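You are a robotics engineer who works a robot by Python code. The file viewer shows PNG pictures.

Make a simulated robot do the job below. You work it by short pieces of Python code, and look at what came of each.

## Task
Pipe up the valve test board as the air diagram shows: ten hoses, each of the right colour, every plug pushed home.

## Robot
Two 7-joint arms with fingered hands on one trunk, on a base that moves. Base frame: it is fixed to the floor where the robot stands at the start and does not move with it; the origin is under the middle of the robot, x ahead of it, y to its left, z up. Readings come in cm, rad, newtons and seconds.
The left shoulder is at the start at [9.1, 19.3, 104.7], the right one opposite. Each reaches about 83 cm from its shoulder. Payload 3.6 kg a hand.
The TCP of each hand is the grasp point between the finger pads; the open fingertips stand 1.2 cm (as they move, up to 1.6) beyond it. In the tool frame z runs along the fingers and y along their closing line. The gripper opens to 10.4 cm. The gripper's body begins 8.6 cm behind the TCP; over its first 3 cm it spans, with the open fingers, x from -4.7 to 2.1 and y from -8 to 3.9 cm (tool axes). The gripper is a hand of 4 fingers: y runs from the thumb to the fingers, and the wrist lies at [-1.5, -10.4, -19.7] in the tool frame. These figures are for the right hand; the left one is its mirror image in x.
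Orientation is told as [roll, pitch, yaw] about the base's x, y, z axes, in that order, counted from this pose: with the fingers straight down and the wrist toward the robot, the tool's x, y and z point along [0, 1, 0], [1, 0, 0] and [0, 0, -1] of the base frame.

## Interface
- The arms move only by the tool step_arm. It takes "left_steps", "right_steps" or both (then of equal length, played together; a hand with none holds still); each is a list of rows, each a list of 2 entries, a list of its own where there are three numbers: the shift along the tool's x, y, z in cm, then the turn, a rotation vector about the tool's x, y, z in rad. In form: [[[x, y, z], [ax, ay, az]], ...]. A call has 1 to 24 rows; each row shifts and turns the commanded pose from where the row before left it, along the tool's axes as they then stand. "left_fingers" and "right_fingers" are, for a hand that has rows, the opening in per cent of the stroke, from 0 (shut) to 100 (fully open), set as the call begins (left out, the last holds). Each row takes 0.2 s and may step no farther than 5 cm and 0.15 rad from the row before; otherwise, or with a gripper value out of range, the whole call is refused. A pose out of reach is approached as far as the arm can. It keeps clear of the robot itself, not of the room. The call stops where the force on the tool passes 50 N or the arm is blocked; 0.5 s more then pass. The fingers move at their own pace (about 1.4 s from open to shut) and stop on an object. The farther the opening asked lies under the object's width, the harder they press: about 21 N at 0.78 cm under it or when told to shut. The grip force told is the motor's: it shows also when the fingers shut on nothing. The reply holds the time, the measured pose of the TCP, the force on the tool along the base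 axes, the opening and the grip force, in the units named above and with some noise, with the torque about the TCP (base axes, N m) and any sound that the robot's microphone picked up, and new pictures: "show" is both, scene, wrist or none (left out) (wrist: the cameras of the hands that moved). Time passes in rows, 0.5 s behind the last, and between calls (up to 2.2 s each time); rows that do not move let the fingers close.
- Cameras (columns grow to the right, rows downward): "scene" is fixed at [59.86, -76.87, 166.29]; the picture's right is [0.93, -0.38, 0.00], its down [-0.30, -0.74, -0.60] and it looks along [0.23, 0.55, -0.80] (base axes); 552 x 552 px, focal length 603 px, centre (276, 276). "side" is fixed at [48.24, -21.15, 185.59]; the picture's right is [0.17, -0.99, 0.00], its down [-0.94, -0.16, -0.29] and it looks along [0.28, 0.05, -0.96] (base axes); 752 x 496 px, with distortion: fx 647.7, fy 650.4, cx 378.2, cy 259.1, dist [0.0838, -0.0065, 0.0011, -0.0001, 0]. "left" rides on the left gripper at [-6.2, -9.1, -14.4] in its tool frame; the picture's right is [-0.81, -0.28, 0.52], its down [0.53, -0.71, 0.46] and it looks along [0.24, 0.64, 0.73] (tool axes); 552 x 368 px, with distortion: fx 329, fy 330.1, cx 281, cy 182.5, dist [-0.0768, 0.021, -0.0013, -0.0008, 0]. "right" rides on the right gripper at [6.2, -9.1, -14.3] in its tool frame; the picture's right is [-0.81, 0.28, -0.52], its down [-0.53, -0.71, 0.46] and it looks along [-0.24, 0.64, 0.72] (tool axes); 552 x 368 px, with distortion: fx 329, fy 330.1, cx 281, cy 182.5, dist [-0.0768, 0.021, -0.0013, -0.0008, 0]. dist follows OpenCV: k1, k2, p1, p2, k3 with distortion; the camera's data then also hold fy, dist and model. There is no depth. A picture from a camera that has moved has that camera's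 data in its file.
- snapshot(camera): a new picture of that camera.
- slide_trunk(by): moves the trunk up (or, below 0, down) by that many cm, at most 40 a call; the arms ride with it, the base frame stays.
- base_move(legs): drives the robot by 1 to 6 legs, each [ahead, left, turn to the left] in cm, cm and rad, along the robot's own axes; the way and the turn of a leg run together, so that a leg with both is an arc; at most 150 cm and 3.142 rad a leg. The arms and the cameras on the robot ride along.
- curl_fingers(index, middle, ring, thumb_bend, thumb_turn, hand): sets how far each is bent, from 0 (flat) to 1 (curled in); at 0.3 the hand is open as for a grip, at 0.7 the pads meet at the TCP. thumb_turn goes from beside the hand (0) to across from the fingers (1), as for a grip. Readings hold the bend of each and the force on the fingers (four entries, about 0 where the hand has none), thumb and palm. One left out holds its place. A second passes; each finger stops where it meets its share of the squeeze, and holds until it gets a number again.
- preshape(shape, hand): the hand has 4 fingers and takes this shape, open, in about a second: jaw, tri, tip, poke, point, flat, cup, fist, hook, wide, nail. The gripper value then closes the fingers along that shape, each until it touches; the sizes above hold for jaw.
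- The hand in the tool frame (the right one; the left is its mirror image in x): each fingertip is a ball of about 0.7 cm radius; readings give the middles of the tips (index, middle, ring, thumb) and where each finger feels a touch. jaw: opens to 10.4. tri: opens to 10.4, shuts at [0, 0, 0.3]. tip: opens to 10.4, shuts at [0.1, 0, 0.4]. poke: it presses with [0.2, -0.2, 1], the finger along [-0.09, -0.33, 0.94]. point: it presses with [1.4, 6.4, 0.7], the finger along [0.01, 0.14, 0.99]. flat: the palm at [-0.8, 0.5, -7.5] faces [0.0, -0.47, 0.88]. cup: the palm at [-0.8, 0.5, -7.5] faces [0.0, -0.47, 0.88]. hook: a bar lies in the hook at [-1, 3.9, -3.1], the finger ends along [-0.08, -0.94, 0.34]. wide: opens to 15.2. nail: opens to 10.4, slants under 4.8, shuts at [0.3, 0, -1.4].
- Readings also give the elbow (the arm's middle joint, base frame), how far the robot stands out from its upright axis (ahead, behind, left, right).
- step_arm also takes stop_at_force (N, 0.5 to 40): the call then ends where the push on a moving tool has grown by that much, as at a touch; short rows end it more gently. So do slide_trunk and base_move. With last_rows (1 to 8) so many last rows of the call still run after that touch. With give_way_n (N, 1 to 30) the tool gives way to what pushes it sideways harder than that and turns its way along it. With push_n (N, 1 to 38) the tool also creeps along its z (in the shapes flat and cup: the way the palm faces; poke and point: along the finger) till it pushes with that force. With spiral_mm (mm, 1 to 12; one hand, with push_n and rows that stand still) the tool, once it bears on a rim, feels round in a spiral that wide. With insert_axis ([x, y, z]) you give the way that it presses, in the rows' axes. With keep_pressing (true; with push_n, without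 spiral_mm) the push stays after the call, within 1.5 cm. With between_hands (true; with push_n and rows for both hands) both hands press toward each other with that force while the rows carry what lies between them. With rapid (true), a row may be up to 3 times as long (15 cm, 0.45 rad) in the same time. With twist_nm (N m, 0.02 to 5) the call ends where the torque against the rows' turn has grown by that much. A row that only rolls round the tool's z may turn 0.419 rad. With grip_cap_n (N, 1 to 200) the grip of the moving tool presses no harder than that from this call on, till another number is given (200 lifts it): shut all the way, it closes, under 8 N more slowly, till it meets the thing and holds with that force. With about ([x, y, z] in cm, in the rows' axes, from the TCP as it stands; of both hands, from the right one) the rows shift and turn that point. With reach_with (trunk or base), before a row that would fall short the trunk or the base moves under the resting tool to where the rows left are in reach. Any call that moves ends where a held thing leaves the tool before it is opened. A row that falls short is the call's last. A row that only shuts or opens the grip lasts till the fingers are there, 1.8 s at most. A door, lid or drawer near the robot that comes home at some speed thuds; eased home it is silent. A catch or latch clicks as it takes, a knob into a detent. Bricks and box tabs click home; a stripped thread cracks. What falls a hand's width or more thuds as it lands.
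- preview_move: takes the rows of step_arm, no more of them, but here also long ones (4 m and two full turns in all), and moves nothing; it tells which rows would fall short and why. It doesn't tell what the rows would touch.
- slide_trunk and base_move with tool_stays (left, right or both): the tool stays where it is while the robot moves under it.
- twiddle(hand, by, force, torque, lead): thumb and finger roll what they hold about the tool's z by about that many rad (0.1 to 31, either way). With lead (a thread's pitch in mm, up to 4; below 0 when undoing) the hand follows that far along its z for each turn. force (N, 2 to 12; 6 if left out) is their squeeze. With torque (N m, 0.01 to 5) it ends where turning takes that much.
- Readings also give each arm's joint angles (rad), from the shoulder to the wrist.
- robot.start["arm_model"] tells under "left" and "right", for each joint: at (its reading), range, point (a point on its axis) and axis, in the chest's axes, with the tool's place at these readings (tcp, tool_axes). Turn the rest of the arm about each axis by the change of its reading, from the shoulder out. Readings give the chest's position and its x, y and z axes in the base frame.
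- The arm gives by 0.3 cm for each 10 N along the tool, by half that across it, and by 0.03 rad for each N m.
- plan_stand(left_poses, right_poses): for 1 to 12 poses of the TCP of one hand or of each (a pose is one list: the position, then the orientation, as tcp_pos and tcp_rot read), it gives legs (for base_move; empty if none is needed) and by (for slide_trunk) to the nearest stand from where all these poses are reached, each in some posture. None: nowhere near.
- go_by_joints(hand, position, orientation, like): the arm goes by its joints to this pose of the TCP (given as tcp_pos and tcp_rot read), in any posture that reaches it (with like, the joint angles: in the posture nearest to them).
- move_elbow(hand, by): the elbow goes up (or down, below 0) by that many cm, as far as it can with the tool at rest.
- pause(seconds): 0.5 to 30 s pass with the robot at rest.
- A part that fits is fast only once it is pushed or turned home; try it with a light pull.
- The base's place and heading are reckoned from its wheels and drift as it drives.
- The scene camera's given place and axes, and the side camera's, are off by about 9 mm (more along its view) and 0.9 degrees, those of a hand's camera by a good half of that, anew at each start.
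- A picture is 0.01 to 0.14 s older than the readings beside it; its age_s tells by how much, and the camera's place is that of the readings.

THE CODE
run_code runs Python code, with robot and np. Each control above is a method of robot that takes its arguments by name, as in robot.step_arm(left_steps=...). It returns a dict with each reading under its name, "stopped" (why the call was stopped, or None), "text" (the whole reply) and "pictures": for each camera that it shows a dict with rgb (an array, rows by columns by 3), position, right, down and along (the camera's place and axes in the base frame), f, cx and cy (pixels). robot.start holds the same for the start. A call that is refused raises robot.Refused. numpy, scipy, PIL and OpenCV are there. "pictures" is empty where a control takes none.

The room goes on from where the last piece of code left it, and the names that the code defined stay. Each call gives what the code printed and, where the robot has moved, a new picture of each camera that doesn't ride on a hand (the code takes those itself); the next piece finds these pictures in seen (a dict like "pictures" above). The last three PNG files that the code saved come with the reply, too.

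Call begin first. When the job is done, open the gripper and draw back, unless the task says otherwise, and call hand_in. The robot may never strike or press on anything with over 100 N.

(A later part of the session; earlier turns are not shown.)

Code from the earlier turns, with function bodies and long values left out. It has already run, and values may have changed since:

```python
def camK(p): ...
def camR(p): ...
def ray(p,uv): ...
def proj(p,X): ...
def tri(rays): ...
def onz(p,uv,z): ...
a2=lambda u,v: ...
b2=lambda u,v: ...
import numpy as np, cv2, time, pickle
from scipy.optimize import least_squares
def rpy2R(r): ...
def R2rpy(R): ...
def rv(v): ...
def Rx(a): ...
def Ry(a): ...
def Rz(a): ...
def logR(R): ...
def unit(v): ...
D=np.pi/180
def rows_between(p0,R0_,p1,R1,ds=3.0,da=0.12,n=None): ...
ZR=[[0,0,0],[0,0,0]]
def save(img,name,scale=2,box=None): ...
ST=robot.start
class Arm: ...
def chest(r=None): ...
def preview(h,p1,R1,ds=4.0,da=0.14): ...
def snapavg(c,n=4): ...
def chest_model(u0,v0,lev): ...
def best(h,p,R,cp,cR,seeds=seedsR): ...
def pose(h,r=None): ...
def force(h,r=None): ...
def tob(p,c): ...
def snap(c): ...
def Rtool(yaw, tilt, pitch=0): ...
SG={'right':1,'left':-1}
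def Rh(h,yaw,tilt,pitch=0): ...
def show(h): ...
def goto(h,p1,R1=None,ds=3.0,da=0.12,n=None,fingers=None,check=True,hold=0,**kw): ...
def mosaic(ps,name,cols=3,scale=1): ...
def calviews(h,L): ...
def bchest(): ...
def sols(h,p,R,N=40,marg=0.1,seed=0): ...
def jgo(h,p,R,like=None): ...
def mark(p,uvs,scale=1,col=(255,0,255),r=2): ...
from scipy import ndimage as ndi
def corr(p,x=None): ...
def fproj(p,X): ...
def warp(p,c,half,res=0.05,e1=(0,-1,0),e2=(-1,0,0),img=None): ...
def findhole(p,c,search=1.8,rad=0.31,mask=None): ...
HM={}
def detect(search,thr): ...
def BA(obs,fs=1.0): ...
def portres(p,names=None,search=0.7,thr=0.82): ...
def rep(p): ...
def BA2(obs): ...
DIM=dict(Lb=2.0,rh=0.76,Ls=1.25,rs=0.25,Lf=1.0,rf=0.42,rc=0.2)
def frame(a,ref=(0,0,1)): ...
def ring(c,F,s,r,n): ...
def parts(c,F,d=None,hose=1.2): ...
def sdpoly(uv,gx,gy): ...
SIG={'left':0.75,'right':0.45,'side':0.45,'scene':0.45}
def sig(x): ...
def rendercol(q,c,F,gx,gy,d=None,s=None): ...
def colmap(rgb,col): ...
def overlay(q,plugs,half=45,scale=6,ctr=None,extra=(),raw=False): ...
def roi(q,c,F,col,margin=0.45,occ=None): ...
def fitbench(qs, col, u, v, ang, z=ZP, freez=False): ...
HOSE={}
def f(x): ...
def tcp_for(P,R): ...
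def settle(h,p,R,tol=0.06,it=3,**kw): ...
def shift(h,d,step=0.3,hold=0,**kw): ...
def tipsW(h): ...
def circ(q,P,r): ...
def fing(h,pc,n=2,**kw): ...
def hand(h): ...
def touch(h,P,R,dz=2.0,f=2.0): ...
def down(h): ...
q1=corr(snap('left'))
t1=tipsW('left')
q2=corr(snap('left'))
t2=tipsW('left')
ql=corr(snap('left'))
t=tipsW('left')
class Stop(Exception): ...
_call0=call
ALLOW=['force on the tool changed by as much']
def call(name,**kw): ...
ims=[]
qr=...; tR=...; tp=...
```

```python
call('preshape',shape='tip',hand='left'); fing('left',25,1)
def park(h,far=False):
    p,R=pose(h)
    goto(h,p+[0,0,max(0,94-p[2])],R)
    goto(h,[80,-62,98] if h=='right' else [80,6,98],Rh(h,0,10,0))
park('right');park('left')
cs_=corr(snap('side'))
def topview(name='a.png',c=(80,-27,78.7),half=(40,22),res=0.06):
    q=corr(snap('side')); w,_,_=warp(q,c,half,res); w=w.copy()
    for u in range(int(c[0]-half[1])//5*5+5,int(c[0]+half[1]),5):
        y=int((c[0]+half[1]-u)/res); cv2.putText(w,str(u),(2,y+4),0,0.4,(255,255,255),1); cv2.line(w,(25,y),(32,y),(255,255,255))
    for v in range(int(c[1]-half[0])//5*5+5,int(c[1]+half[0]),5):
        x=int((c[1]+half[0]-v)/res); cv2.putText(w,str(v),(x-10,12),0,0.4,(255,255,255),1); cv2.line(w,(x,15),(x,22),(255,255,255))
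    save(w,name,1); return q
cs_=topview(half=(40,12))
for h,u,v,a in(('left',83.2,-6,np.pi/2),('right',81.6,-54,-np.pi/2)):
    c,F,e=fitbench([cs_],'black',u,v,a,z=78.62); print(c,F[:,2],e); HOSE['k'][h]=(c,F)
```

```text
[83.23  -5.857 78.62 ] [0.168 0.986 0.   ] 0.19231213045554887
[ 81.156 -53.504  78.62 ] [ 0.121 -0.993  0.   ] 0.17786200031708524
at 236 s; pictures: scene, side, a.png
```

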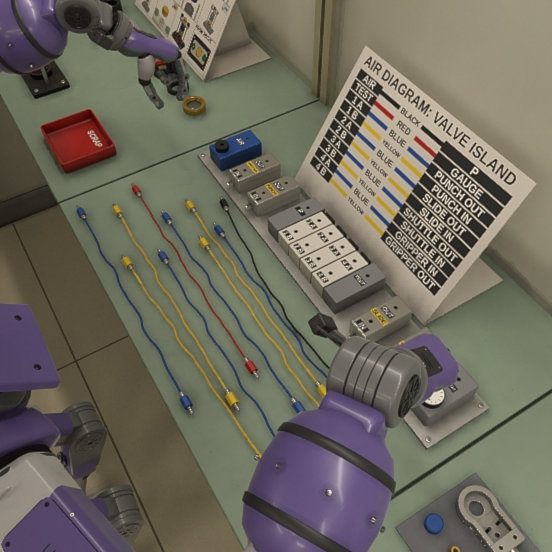

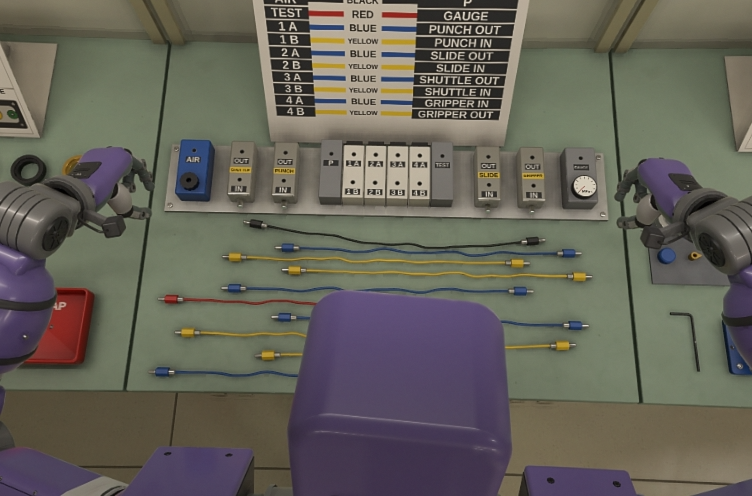

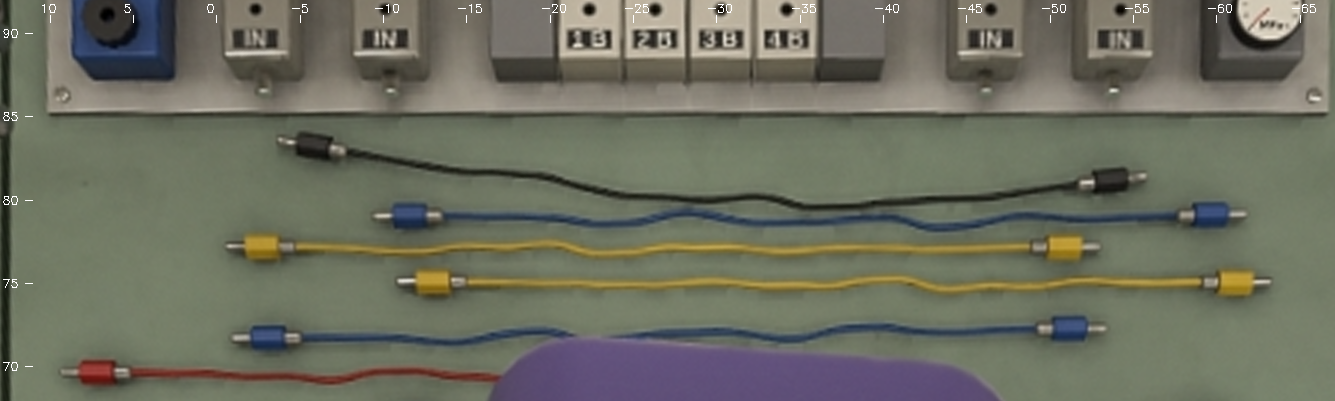

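```python
def ppt(h):  # pinch point (between the tip centres) in the tool frame
    t=np.array(ST[h+'_fingertips']); return (t[0]+t[3])/2
def tcpf(P,R,pp): return np.array(P)-R@pp
def gr(h):
    t=np.array(ST[h+'_fingertips']); ff=ST[h+'_finger forces']
    print('  %s w %.2f gf %.1f ff %.1f %.1f tips'%(h,ST[h+'_grip_width'],ST[h+'_grasp_force'],ff[0],ff[4]),t[0],t[3],'touch',[ST.get(h+'_touch',[None]*4)[i] for i in(0,3)],'F',force(h).round(1))
h='left'
c,F=HOSE['r'][h]; c=c.copy(); c[2]=78.62
call('preshape',shape='nail',hand=h); fing(h,23,2); pp=ppt(h); print(pp); gr(h)
Rg=Rh(h,0,-45,0)
goto(h,tcpf(c+[0,0,10],Rh(h,0,-20),pp),Rh(h,0,-20))
goto(h,tcpf(c+[0,0,2.2],Rg,pp),Rg,hold=1); settle(h,tcpf(c+[0,0,1.8],Rg,pp),Rg); show(h); print(ST['left_elbow'])
q0=corr(snap(h)); t0=tipsW(h)
r=shift(h,[0,0,-2.0],0.12,stop_at_force=3); gr(h); print(tipsW(h))
q1=corr(snap(h)); t1=tipsW(h)
r=call('step_arm',left_steps=[ZR]*8,left_fingers=0,grip_cap_n=5,push_n=3,insert_axis=down(h)); gr(h); print(tipsW(h))
q2=corr(snap(h)); t2=tipsW(h)
mosaic([overlay(q,[(c,F)],55,5,extra=[circ(q,x,0.65) for x in t]) for q,t in((q0,t0),(q1,t1),(q2,t2))],'a.png',3)
```

```text
[-0.21 -0.08 -1.47]
  left w 2.35 gf 0.1 ff 0.0 0.0 tips [-0.17  1.86 -1.41] [-0.25 -2.02 -1.53] touch [None, None] F [-0.  0.  0.]
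  goto left off by 0.32 cm 0.008 rad
left pos [69.75  8.38 79.33] tilt,pitch,yaw [45.1 -0.4  0.2] F [-0.2 -0.5  0.4] w 2.35 gf 0.0 q [ 0.54  1.01 -0.58  2.27 -0.18 -1.63  0.59]
[36.62, 21.59, 96.66]
  [step_arm stopped: stopped in row 16 (left hand): the force on the tool changed by as much as was asked; the commanded pose now lies on the row's line, as far along as the tool got]
  left w 2.40 gf 0.0 ff 0.1 1.9 tips [-0.18  1.92 -1.45] [-0.25 -2.02 -1.53] touch [None, [-0.83, -1.5, -0.75]] F [0.5 1.2 1.8]
[[71.623  7.023 78.952]
 [67.684  6.902 78.927]]
  left w 1.13 gf 5.2 ff 5.6 4.6 tips [-0.33  1.2  -1.38] [-0.29 -1.35 -1.57] touch [[-0.25, 0.72, -0.92], [-0.22, -0.77, -1.1]] F [-0.2  0.4  2.8]
[[70.854  6.961 78.8  ]
 [68.303  6.845 78.942]]
at 250 s; pictures: scene, side, a.png
```

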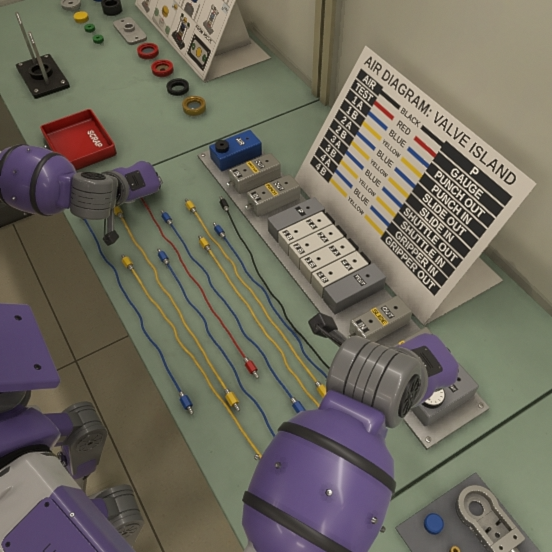

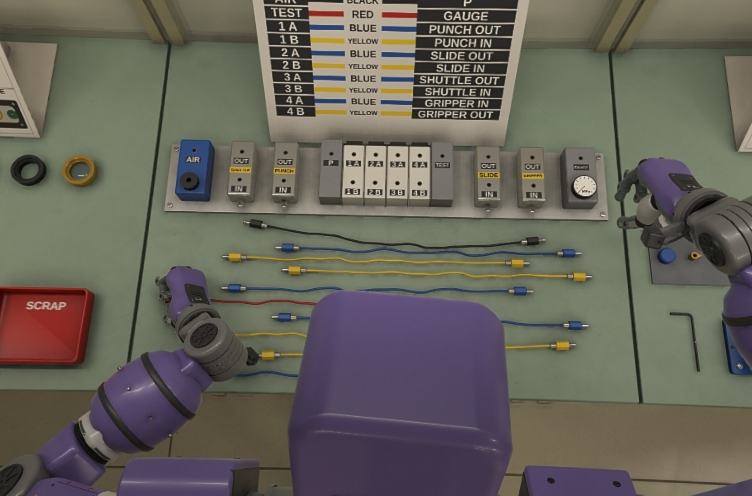

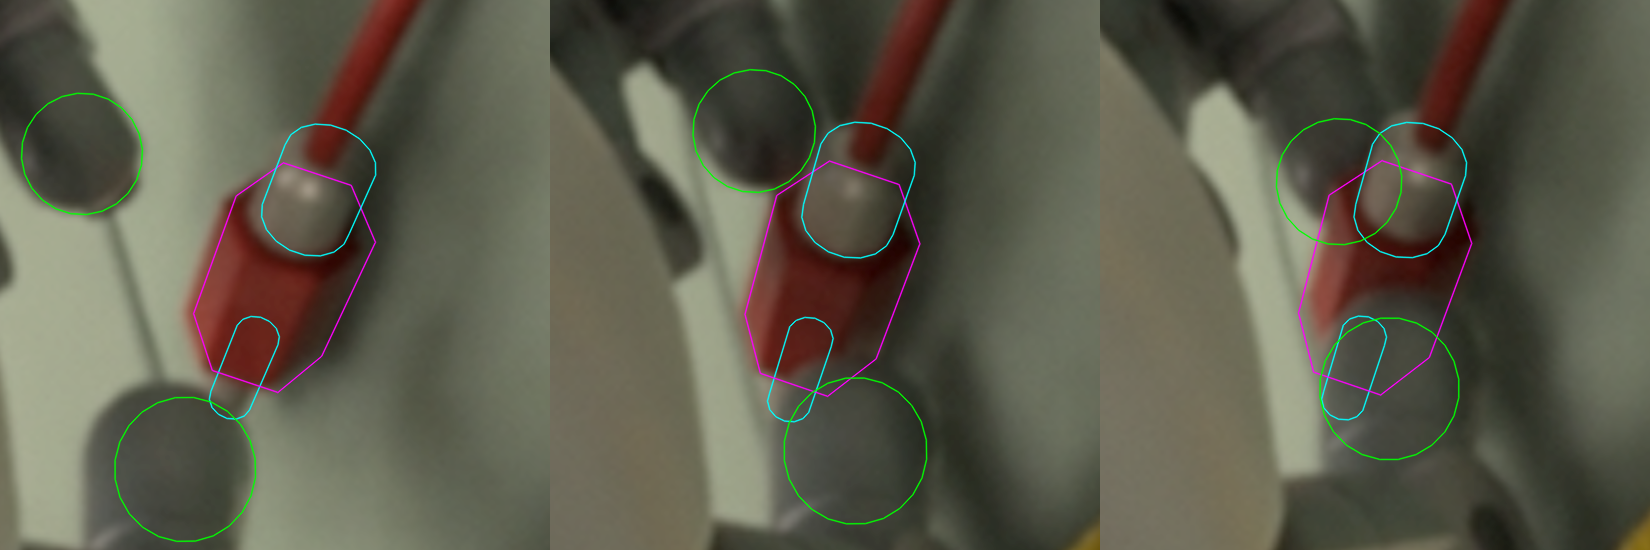

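```python
ims=[]
def own(h,half=50,scale=5):
    q=corr(snap(h)); t=tipsW(h); return overlay(q,[],half,scale,ctr=t.mean(0),raw=True)
shift(h,[0,0,1.6],0.8,hold=1); gr(h); ims.append(own(h))
call('pause',seconds=8); gr(h); ims.append(own(h))
fing(h,0,4,grip_cap_n=10); gr(h)
call('pause',seconds=5); gr(h); ims.append(own(h))
mosaic(ims,'a.png',3)
```

```text
left w 1.03 gf 3.5 ff 2.9 2.7 tips [-0.29  1.21 -1.31] [-0.25 -1.46 -1.49] touch [[-0.34, 0.7, -1.03], [-0.29, -0.81, -1.08]] F [ 0.5 -0.5 -0.4]
  left w 1.15 gf 2.8 ff 2.3 2.1 tips [-0.31  1.05 -1.3 ] [-0.22 -1.52 -1.67] touch [[-0.29, 0.63, -1.24], [-0.25, -0.88, -1.11]] F [-0.  -0.  -0.1]
  left w 0.96 gf 4.6 ff 3.9 3.4 tips [-0.27  1.07 -1.39] [-0.34 -1.5  -1.44] touch [[-0.34, 0.47, -1.23], [-0.35, -0.88, -1.19]] F [ 0.2 -0.1 -0.3]
  left w 0.90 gf 4.5 ff 4.2 3.9 tips [-0.3   1.07 -1.31] [-0.14 -1.37 -1.45] touch [[-0.37, 0.58, -1.14], [-0.2, -0.91, -1.18]] F [ 0.1 -0.1 -0.2]
at 265 s; pictures: scene, side, a.png
```

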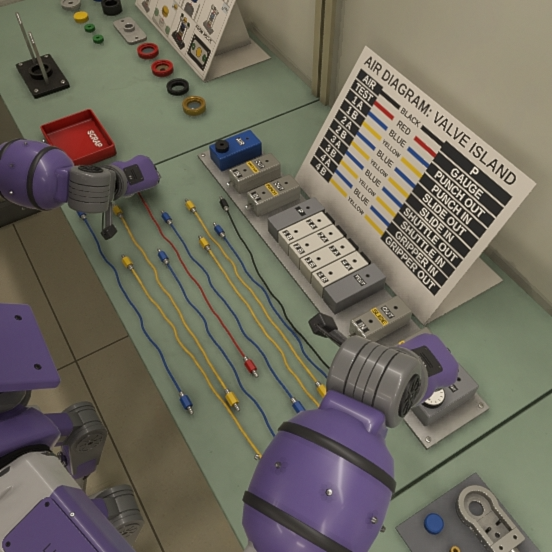

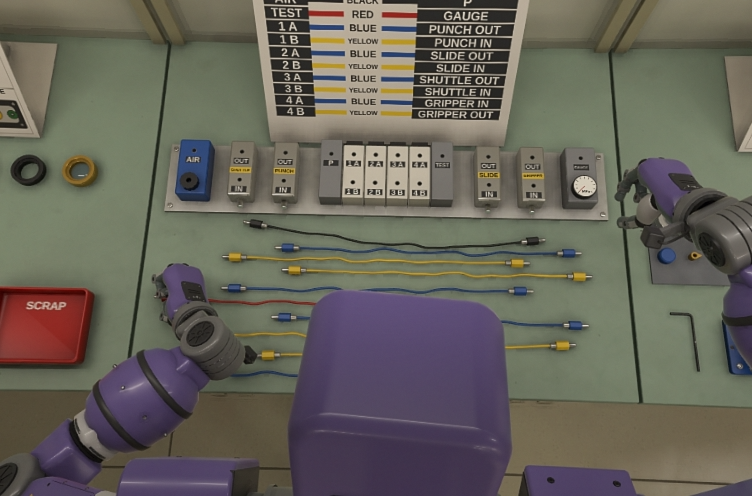

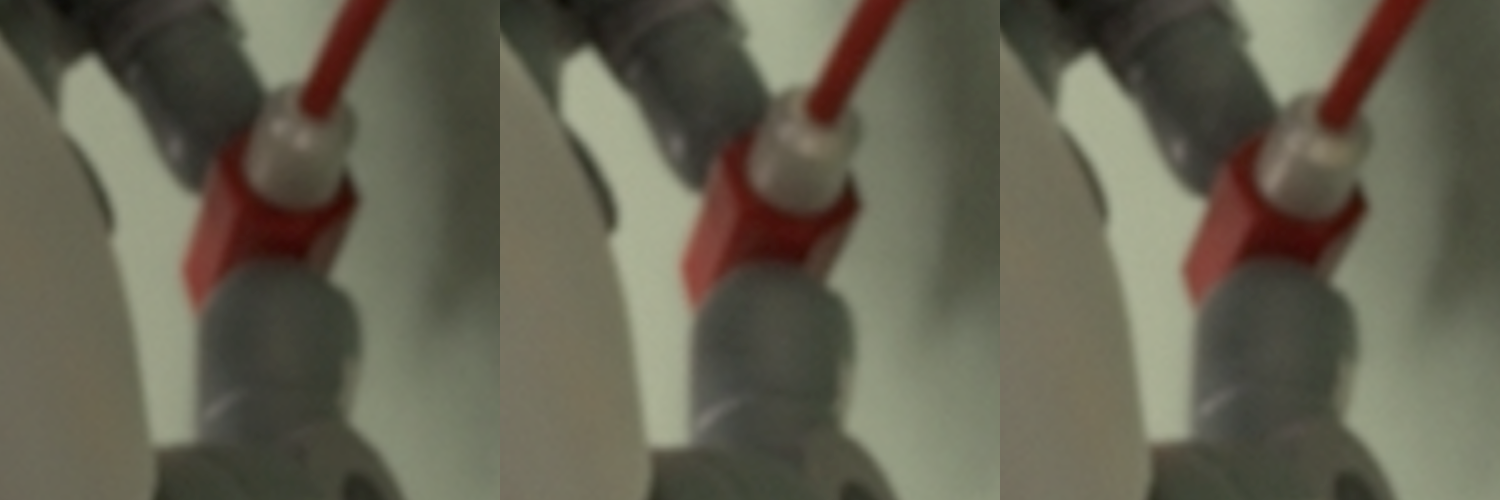

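```python
ims=[]
shift(h,[0,0,-0.6],0.6)
try:
    for i in range(3):
        fing(h,0,4,grip_cap_n=12+i); gr(h)
        call('pause',seconds=3); gr(h); ims.append(own(h))
except Stop as e: print(e); ims.append(own(h))
mosaic(ims,'a.png',3)
```

```text
left w 0.89 gf 4.9 ff 3.9 3.5 tips [-0.3   1.07 -1.31] [-0.24 -1.45 -1.55] touch [[-0.36, 0.6, -1.15], [-0.27, -0.88, -1.25]] F [-0.   0.1 -0.2]
  left w 0.89 gf 5.2 ff 4.0 3.6 tips [-0.3   1.07 -1.31] [-0.24 -1.45 -1.55] touch [[-0.43, 0.54, -1.22], [-0.27, -0.8, -1.19]] F [ 0.   0.  -0.3]
  left w 0.85 gf 6.3 ff 5.9 5.7 tips [-0.3   1.07 -1.31] [-0.24 -1.45 -1.55] touch [[-0.27, 0.6, -1.11], [-0.18, -0.81, -0.99]] F [ 0.1  0.2 -0.3]
  left w 0.85 gf 6.0 ff 6.0 5.6 tips [-0.3   1.07 -1.31] [-0.24 -1.45 -1.55] touch [[-0.26, 0.55, -1.11], [-0.15, -0.81, -0.99]] F [ 0.1 -0.1 -0.1]
  left w 0.85 gf 6.3 ff 6.0 5.6 tips [-0.3   1.07 -1.31] [-0.24 -1.45 -1.55] touch [[-0.31, 0.53, -1.06], [-0.17, -0.76, -1.04]] F [-0.1 -0.1  0.1]
  left w 0.85 gf 5.9 ff 6.1 5.6 tips [-0.3   1.07 -1.31] [-0.24 -1.45 -1.55] touch [[-0.29, 0.58, -1.11], [-0.15, -0.77, -0.98]] F [-0.   0.  -0.1]
at 277 s; pictures: scene, side, a.png
```

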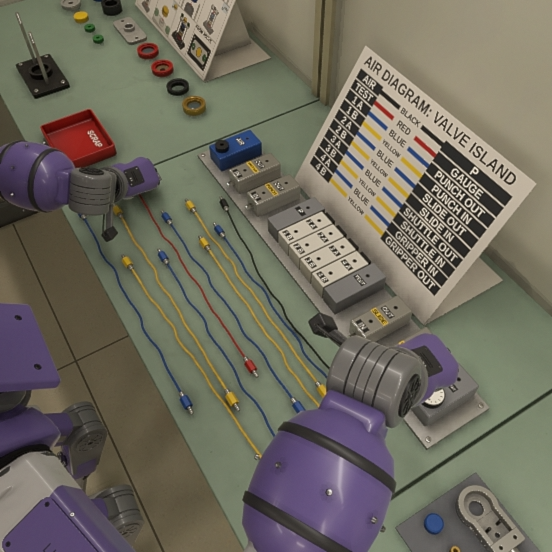

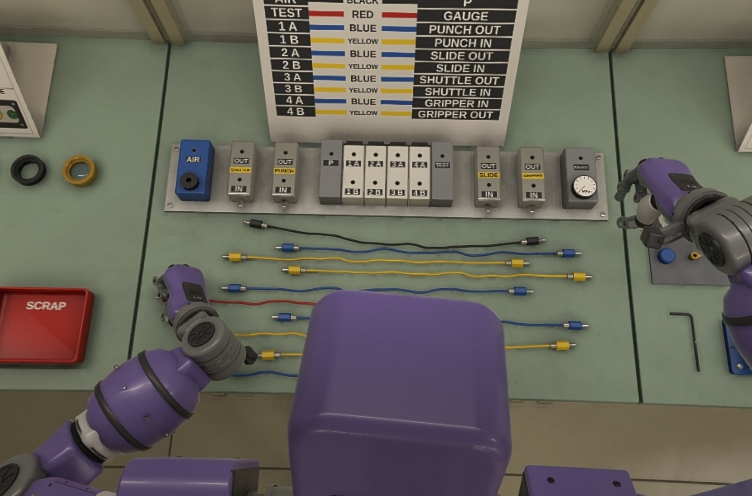

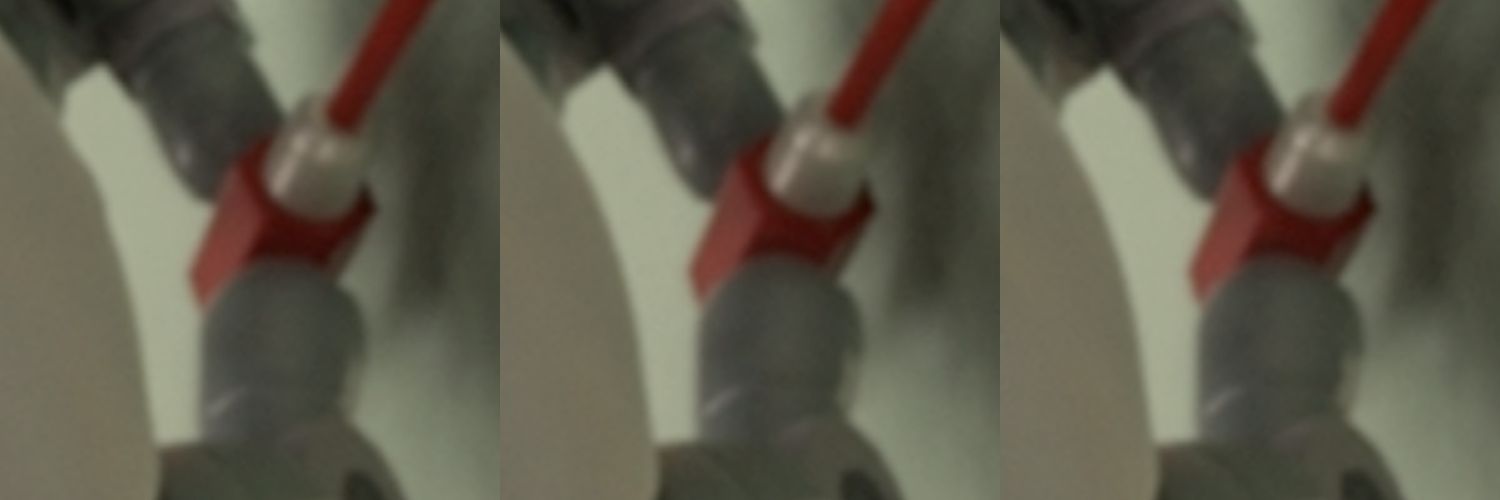

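```python
def ppos(h): tp,tR=pose(h); return tp+tR@ppt(h)
def arc(h,P1,R1,pp,ds=2.0,da=0.1,hold=0,**kw):
    # straight line for the pinch point while turning
    p0,R0_=pose(h); P0=p0+R0_@pp; w=logR(R0_.T@R1)
    n=max(1,int(np.ceil(max(np.linalg.norm(P1-P0)/ds,np.linalg.norm(w)/da))))
    rows=[];p,R=p0,R0_
    for i in range(1,n+1):
        Rn=R0_@rv(w*i/n); pn=P0+(P1-P0)*i/n-Rn@pp
        rows.append([(R.T@(pn-p)).tolist(),(w/n).tolist()]); p,R=pn,Rn
    if 2<n<=24:
        t=robot.preview_move(**{h+'_steps':rows})['text']
        if not t.startswith('every row is in reach'): raise RuntimeError(t)
    rows+=[ZR]*hold
    while rows:
        r=call('step_arm',**{h+'_steps':rows[:24]},**kw); rows=rows[24:]
        if r['stopped']: break
    return r
pp=ppt(h); P=ppos(h); print(P)
arc(h,np.array([70.5,3,82.5]),Rh(h,0,0),pp); gr(h)
arc(h,np.array([71,0,83]),Rh(h,0,45),pp,hold=1); gr(h); show(h)
goto('right',[72,-35,92],Rh('right',0,30))
goto('right',[71,-13,84],Rh('right',15,45),hold=2); show('right'); print(ST['right_elbow']); gr(h)
ql=corr(snap('left')); qr=corr(snap('right')); t=tipsW('left')
save(qr,'b.png',2)
mosaic([overlay(ql,[],50,7,ctr=t.mean(0),raw=True),overlay(qr,[],50,7,ctr=t.mean(0),extra=[circ(qr,x,0.7) for x in t])],'a.png',2)
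```

```text
[69.564  7.18  79.756]
  left w 0.80 gf 6.0 ff 6.1 5.8 tips [-0.27  1.04 -1.28] [-0.24 -1.45 -1.55] touch [[-0.32, 0.69, -1.1], [-0.22, -0.85, -0.96]] F [-0.3 -0.5 -0.3]
  [step_arm stopped: stopped in row 9 (left hand): the held thing left the tool; the commanded pose is now the measured one]
Traceback (most recent call last):
  File "code36", line 21, in <module>
    arc(h,np.array([71,0,83]),Rh(h,0,45),pp,hold=1); gr(h); show(h)
    ~~~^^^^^^^^^^^^^^^^^^^^^^^^^^^^^^^^^^^^^^^^^^^^
  File "code36", line 16, in arc
    r=call('step_arm',**{h+'_steps':rows[:24]},**kw); rows=rows[24:]
  File "code31", line 8, in call
    if s and not any(a in s for a in ALLOW): raise Stop(s)
                                             ^^^^^^^^^^^^^
Stop: stopped in row 9 (left hand): the held thing left the tool; the commanded pose is now the measured one
at 281 s; pictures: scene, side
```

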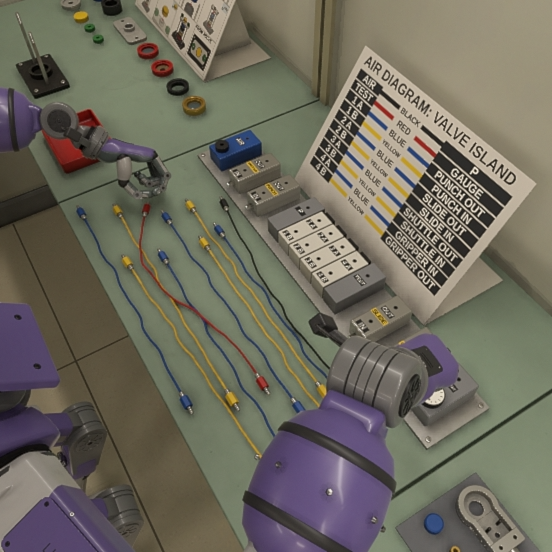

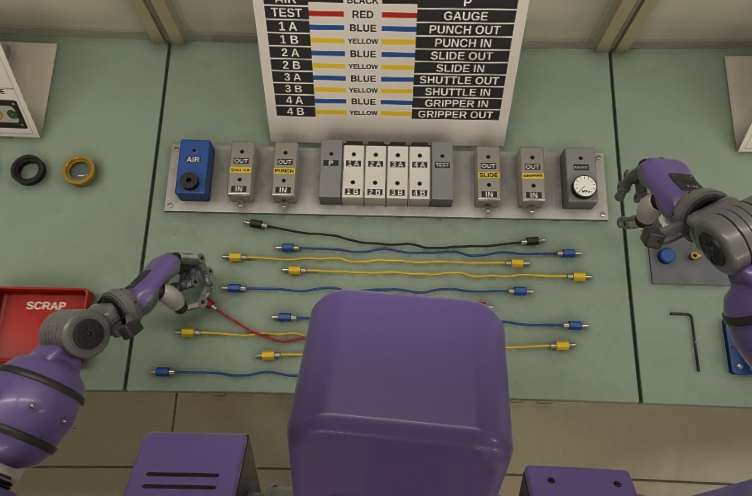

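```python
fing('left',25,1,grip_cap_n=200)
p,R=pose('left'); goto('left',p+[0,2,6],R)
goto('left',[72,5,87],Rh('left',-20,5,10),hold=2)
q1=corr(snap('left'))
park('left')
cs_=topview(half=(40,16),c=(71,-27,78.7))
c,F,e=fitbench([cs_],'red',69,-0.7,50*D,z=78.62); print(c,F[:,2],e)
def fitroll(q,col,c,F):
    out=[]
    for phi in (-20,0,20):
        x=np.array([0,0,0,phi*D,0.]); mk=lambda x:(c+[x[0],x[1],x[4]],Rz(x[2])@F@Rz(x[3]))
        for s in (2,1):
            r=roi(q,*mk(x),col,occ=HM[q['cam']])
            o=least_squares(lambda x:np.r_[rendercol(q,*mk(x),r[0],r[1],s=SIG[q['cam']]*s)-r[2],x[4]*20],x,loss='soft_l1',f_scale=0.3); x=o.x
        out.append((o.cost,x[3]/D,mk(x)))
    print([(round(a,1),round(b,1)) for a,b,_ in out]); return min(out,key=lambda t:t[0])[2]
ims=[overlay(q1,[fitroll(q1,'red',c,F)],40,6)]
goto('right',[82,-56,86],Rh('right',0,-25),hold=2); q2=corr(snap('right'))
ims.append(overlay(q2,[fitroll(q2,'black',*HOSE['k']['right'])],40,6))
ims.append(overlay(q2,[fitroll(q2,'blue',*HOSE['b1']['right'])],40,6))
mosaic(ims,'b.png',3)
```

```text
[69.227  1.138 78.62 ] [0.568 0.823 0.   ] 0.11229203071208821
[(np.float64(9.1), np.float64(-13.3)), (np.float64(9.1), np.float64(-13.3)), (np.float64(9.1), np.float64(14.8))]
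[(np.float64(39.5), np.float64(-42.6)), (np.float64(39.2), np.float64(21.8)), (np.float64(39.2), np.float64(21.8))]
[(np.float64(7.5), np.float64(-22.6)), (np.float64(6.3), np.float64(2.9)), (np.float64(6.3), np.float64(2.9))]
at 289 s; pictures: scene, side, a.png, b.png
```

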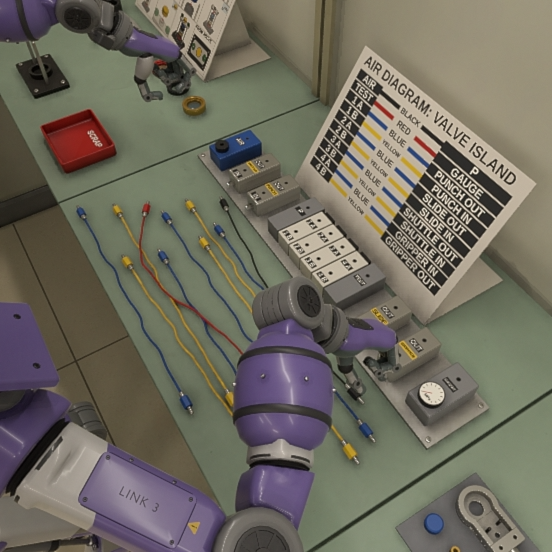

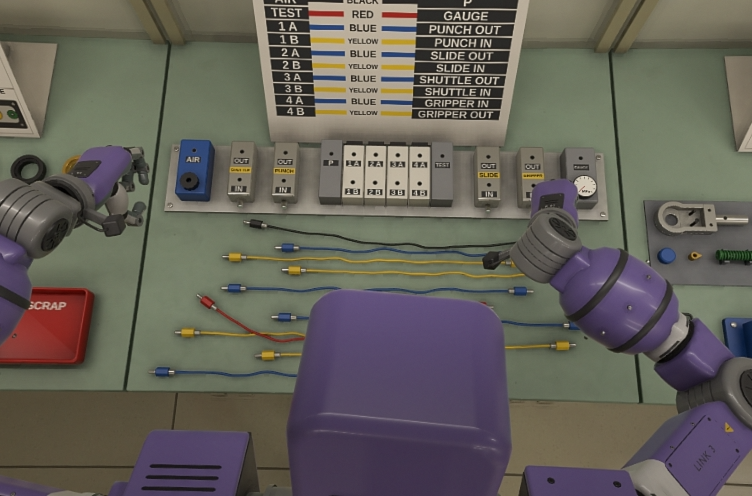

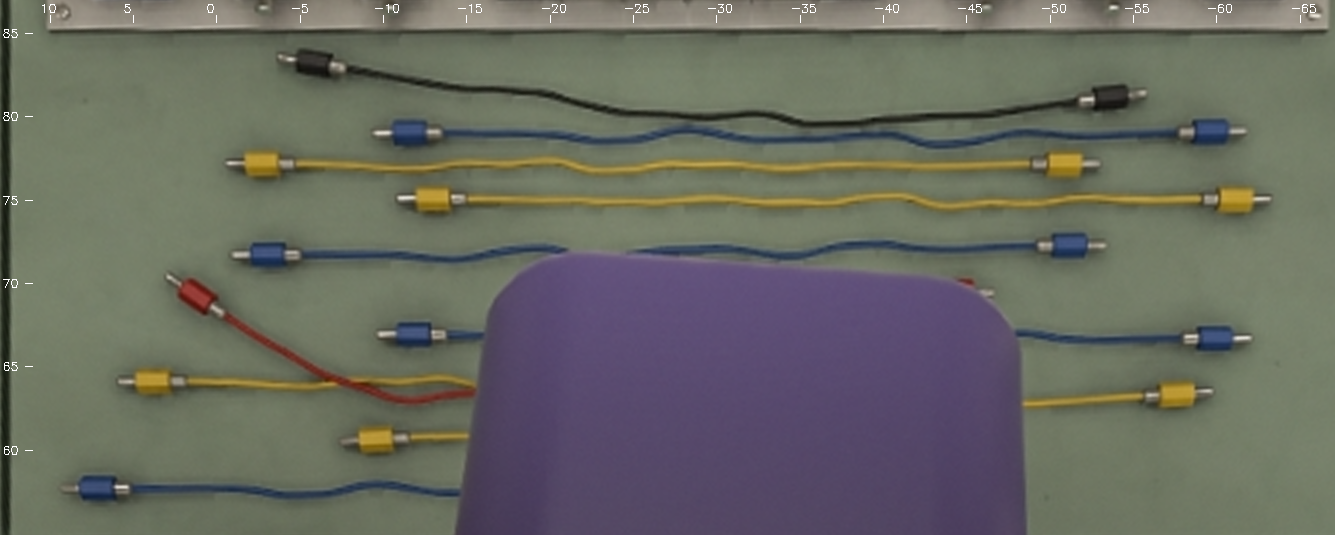

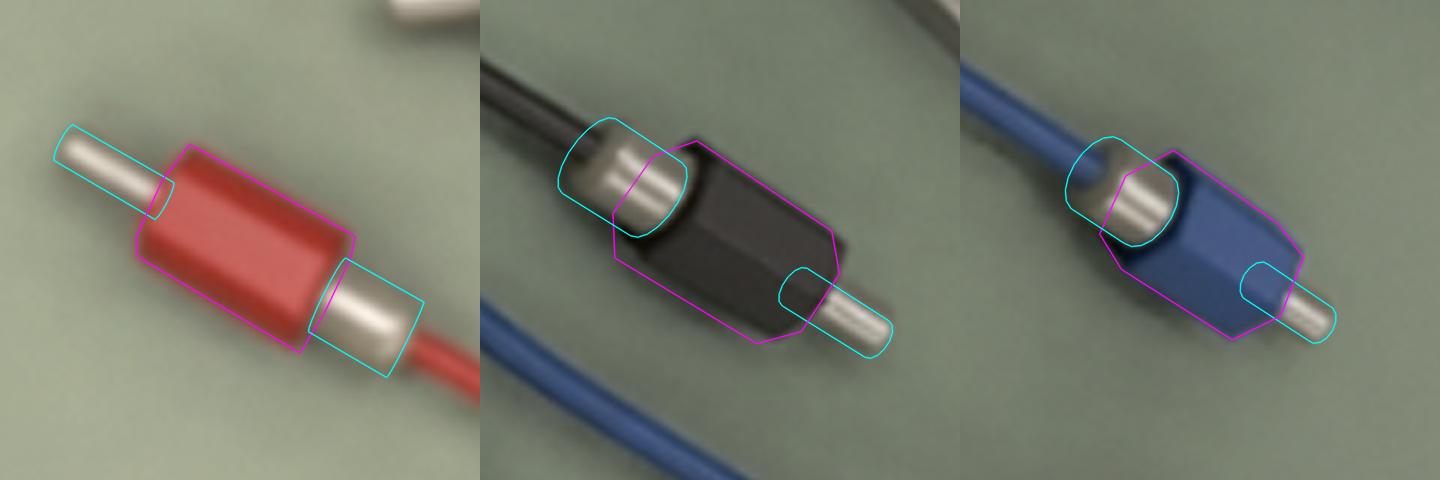

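```python
lib9=r'''
def thumbmask(q,h,r=0.86):
    tp,tR=pose(h); t=np.array(ST[h+'_fingertips'])[3]
    ip=t+(np.array([0,-2.2,-0.6]) if ST[h+'_shape']=='nail' else np.array([0.15*SG[h],-1.05,-1.75]))
    m=np.zeros(q['rgb'].shape[:2],np.uint8)
    X=np.r_[circ(q,tp+tR@t,r),circ(q,tp+tR@ip,r+0.12)]
    cv2.fillConvexPoly(m,(cv2.convexHull(fproj(q,X).astype(np.float32))*16).astype(np.int32),1,8,4)
    return m
def facemasks(q,c,F,gx,gy,s):
    h=DIM['Lb']/2; A=ring(c,F,-h,DIM['rh'],6); Bq=ring(c,F,h,DIM['rh'],6); ua=fproj(q,A); ub=fproj(q,Bq); ms=[]
    for i in range(6):
        j=(i+1)%6; mid=(A[i]+A[j]+Bq[i]+Bq[j])/4
        if np.dot(mid-c,unit(q['position']-mid))>0.02: ms.append(sig(-sdpoly(np.array([ua[i],ua[j],ub[j],ub[i]]),gx,gy)/s))
    ms.append(sig(-sdpoly(ua if np.dot(q['position']-c,F[:,2])<0 else ub,gx,gy)/s))
    return np.array(ms).T
def prep(q,c,F,col,occ):
    r=roi(q,c,F,col,occ=occ)
    if r is None or len(r[0])<20: return None
    gx,gy,m=r; L=q['rgb'].astype(float).max(2)[gy.astype(int),gx.astype(int)]
    cm=ndi.minimum_filter(colmap(q['rgb'],col),3)[gy.astype(int),gx.astype(int)]
    ins=(cm>0.7)&(sdpoly(fproj(q,parts(c,F)[1][1]),gx,gy)<0.5)
    return gx,gy,m,ins,L
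def resid(q,c,F,r,sm=1.0,crease=1.0):
    gx,gy,m,ins,L=r; s=SIG[q['cam']]*sm
    out=rendercol(q,c,F,gx,gy,s=s)-m
    if crease and ins.sum()>30:
        M=facemasks(q,c,F,gx[ins],gy[ins],s)+1e-4; M/=M.sum(1,keepdims=True); y=L[ins]/L[ins].mean()
        w=np.linalg.solve(M.T@M+1e-2*np.eye(M.shape[1]),M.T@(y-1)); return np.r_[out,crease*2.5*(M@w+1-y)]
    return out
def fit6(qs,occs,col,c0,F0,prior=None,rolls=(-20,0,20),sd=(0.5,0.5)):
    best=None
    for phi in rolls:
        x=np.array([0,0,0,0,0,phi*D]); mk=lambda x:(c0+x[:3],F0@rv([x[3],x[4],0])@Rz(x[5]))
        for sm in (2,1):
            rs=[prep(q,*mk(x),col,o) for q,o in zip(qs,occs)]
            def f(x):
                c,F=mk(x); o=[resid(q,c,F,r,sm) for q,r in zip(qs,rs) if r is not None]+[x[:3]/sd[0],x[3:5]/sd[1]]
                if prior: o.append(np.atleast_1d(prior(c,F)))
                return np.concatenate(o)
            o=least_squares(f,x,loss='soft_l1',f_scale=0.3,x_scale=0.1,max_nfev=25); x=o.x
        e=o.cost/len(o.fun)
        if best is None or e<best[0]: best=(e,)+mk(x)
    return best[1],best[2],best[0]
def inhand(h,c,F):
    tp,tR=pose(h); cl=tR.T@(c-tp); Fl=tR.T@F; a=Fl[:,2]; d=cl-ppt(h); n=unit(np.cross([0,1,0],a)); n*=np.sign(n[2]) if abs(n[2])>0.1 else 1
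    yy=Fl.T@np.array([0,1.,0]); roll=(np.arctan2(yy[1],yy[0])/D)%60-30
    return 'ang %.1f ydev %.1f | axial %.2f out %.2f y %.2f | off-flat %.1f'%(np.arctan2(a[0]*SG[h],a[2])/D,np.arcsin(a[1])/D,d@a,d@n,d[1],roll)
def ownfit(h,col,cl,Fl,rolls=(-20,0,20)):
    q=corr(snap(h)); tp,tR=pose(h); occ=thumbmask(q,h); P=ppos(h)-0.08*tR[:,1]*-1
    c,F,e=fit6([q],[occ],col,tp+tR@cl,tR@Fl,prior=lambda c,F:((c-P)-((P-c)@F[:,2])*-F[:,2]*1.0)@tR[:,1]/0.03,rolls=rolls)
    print('   fit',inhand(h,c,F),'e %.4f'%e)
    return tR.T@(c-tp),tR.T@F,overlay(q,[(c,F)],36,7)
'''
open('lib9.py','w').write(lib9); exec(lib9)
def tolocal(h,c,F): tp,tR=pose(h); return tR.T@(c-tp),tR.T@F
h='right'
c,F=HOSE['y2'][h]; c=c.copy(); c[2]=78.62
fing(h,21,2); pp=ppt(h)
Rg=Rh(h,0,-45,-1.0)
goto(h,tcpf(c+[0,0,7],Rg,pp),Rg)
goto(h,tcpf(c+[0,0,2.0],Rg,pp),Rg,hold=1); settle(h,tcpf(c+[0,0,1.7],Rg,pp),Rg); show(h)
q=corr(snap(h)); c2,F2,e=fitbench([q],'yellow',c[0],c[1],-np.pi/2,z=78.62); print(c2-c,F2[:,2])
r=shift(h,[0,0,-2.0],0.12,stop_at_force=3); gr(h); print(tipsW(h))
r=call('step_arm',right_steps=[ZR]*8,right_fingers=0,grip_cap_n=4,push_n=4,insert_axis=down(h)); gr(h); print(tipsW(h))
cl,Fl=tolocal(h,c2,F2); ims=[]
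cl,Fl,im=ownfit(h,'yellow',cl,Fl); ims.append(im)
shift(h,[0,0,0.8],0.4,hold=1); gr(h)
cl,Fl,im=ownfit(h,'yellow',cl,Fl); ims.append(im)
call('pause',seconds=8); gr(h)
cl,Fl,im=ownfit(h,'yellow',cl,Fl); ims.append(im)
mosaic(ims,'a.png',3)
```

```text
right pos [ 75.3  -60.59  80.46] tilt,pitch,yaw [-44.7  -0.9   0.3] F [ 0.6  0.  -0.1] w 2.21 gf 0.1 q [ 1.25  0.97 -1.27  2.13  0.03 -1.74  0.81]
[ 0.104 -0.052  0.   ] [ 0.032 -1.     0.   ]
  [step_arm stopped: stopped in row 16 (right hand): the force on the tool changed by as much as was asked; the commanded pose now lies on the row's line, as far along as the tool got]
  right w 2.16 gf 0.1 ff 0.0 1.2 tips [-0.03  1.74  0.42] [-0.17 -1.92  0.32] touch [None, [0.29, -2.23, 1.2]] F [0.  0.1 0.9]
[[ 77.121 -60.964  78.897]
 [ 73.459 -61.01   79.015]]
  right w 0.71 gf 4.1 ff 6.0 4.1 tips [0.05 1.18 0.55] [-0.15 -1.35  0.32] touch [[0.25, 0.75, 0.76], [0.06, -0.84, 0.49]] F [0.6 0.9 3.8]
[[ 76.557 -60.98   78.774]
 [ 74.022 -60.972  79.035]]
   fit ang -55.1 ydev -12.6 | axial 0.54 out 0.36 y -0.04 | off-flat -23.9 e 0.0126
  right w 0.73 gf 3.1 ff 3.5 3.4 tips [0.11 1.12 0.46] [ 0.   -1.35  0.36] touch [[0.17, 0.6, 0.64], [0.23, -0.87, 0.48]] F [ 0.1 -0.4 -0.9]
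   fit ang -52.8 ydev -8.9 | axial 0.32 out 0.38 y 0.03 | off-flat 29.3 e 0.0157
  right w 0.61 gf 3.1 ff 3.0 2.8 tips [0.06 1.07 0.5 ] [-0.05 -1.41  0.3 ] touch [[0.29, 0.61, 0.59], [0.17, -0.74, 0.65]] F [-0.1  0.1 -0.1]
   fit ang -52.0 ydev -7.3 | axial 0.16 out 0.37 y 0.06 | off-flat -27.1 e 0.0184
at 308 s; pictures: scene, side, a.png
```

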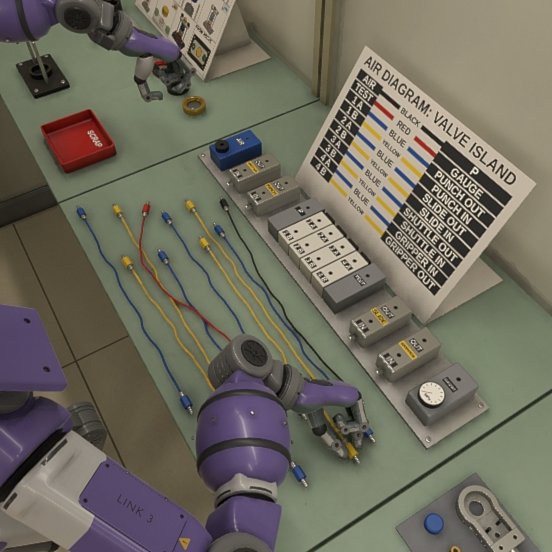

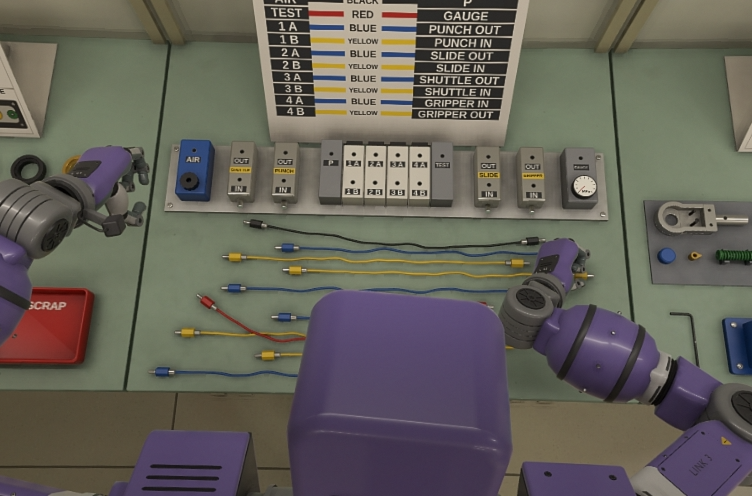

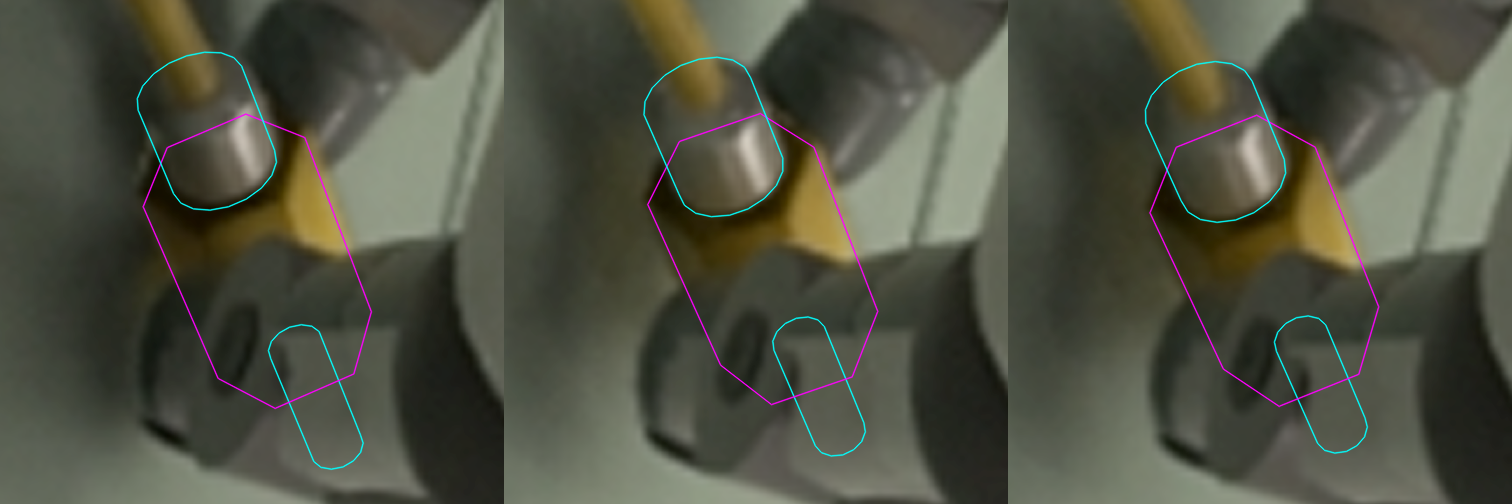

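```python
ims=[]
try:
    fing(h,0,3,grip_cap_n=6); gr(h)
    call('pause',seconds=12); gr(h); ims.append(own(h,36,7))
    r=call('step_arm',right_steps=[ZR]*12,push_n=9,insert_axis=down(h),grip_cap_n=4); gr(h); print(tipsW(h)); ims.append(own(h,36,7))
    r=call('step_arm',right_steps=[ZR]*12,push_n=9,insert_axis=down(h),right_fingers=0,grip_cap_n=20); gr(h); print(tipsW(h)); ims.append(own(h,36,7))
    shift(h,[0,0,0.9],0.3,hold=2); gr(h); ims.append(own(h,36,7))
    call('pause',seconds=8); gr(h); ims.append(own(h,36,7))
except Stop as e: print(e); ims.append(own(h,36,7))
mosaic(ims,'a.png',3)
```

```text
right w 0.61 gf 2.6 ff 2.9 2.8 tips [0.06 1.07 0.5 ] [-0.05 -1.41  0.3 ] touch [[0.35, 0.57, 0.67], [0.18, -0.82, 0.54]] F [ 0.1 -0.2 -0.1]
  right w 0.61 gf 2.9 ff 2.8 2.7 tips [0.06 1.07 0.5 ] [-0.05 -1.41  0.3 ] touch [[0.25, 0.56, 0.57], [0.18, -0.84, 0.57]] F [ 0.  -0.  -0.1]
  right w 0.66 gf 4.0 ff 8.1 5.7 tips [0.06 1.07 0.5 ] [-0.1  -1.41  0.31] touch [[0.18, 0.94, 0.88], [0.05, -0.92, 0.49]] F [-1.1 -1.   7. ]
[[ 76.517 -60.823  78.703]
 [ 74.031 -60.807  78.886]]
  right w 0.62 gf 19.8 ff 18.2 19.2 tips [0.08 0.86 0.34] [-0.1  -1.19  0.34] touch [[0.14, 0.65, 0.43], [0.16, -0.82, 0.45]] F [-0.5 -1.5  9. ]
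[[ 76.284 -60.834  78.935]
 [ 74.232 -60.966  79.011]]
  right w 0.58 gf 20.2 ff 14.3 14.7 tips [0.24 0.66 0.26] [ 0.53 -0.92  0.22] touch [[0.28, 0.53, 0.45], [0.5, -0.43, 0.34]] F [-0.1 -0.1  1.3]
  right w 0.00 gf 20.1 ff 0.0 0.1 tips [ 0.39 -0.75 -0.05] [-0.6   0.52 -0.15] touch [None, None] F [-0.   0.   0.3]
at 336 s; pictures: scene, side, a.png
```

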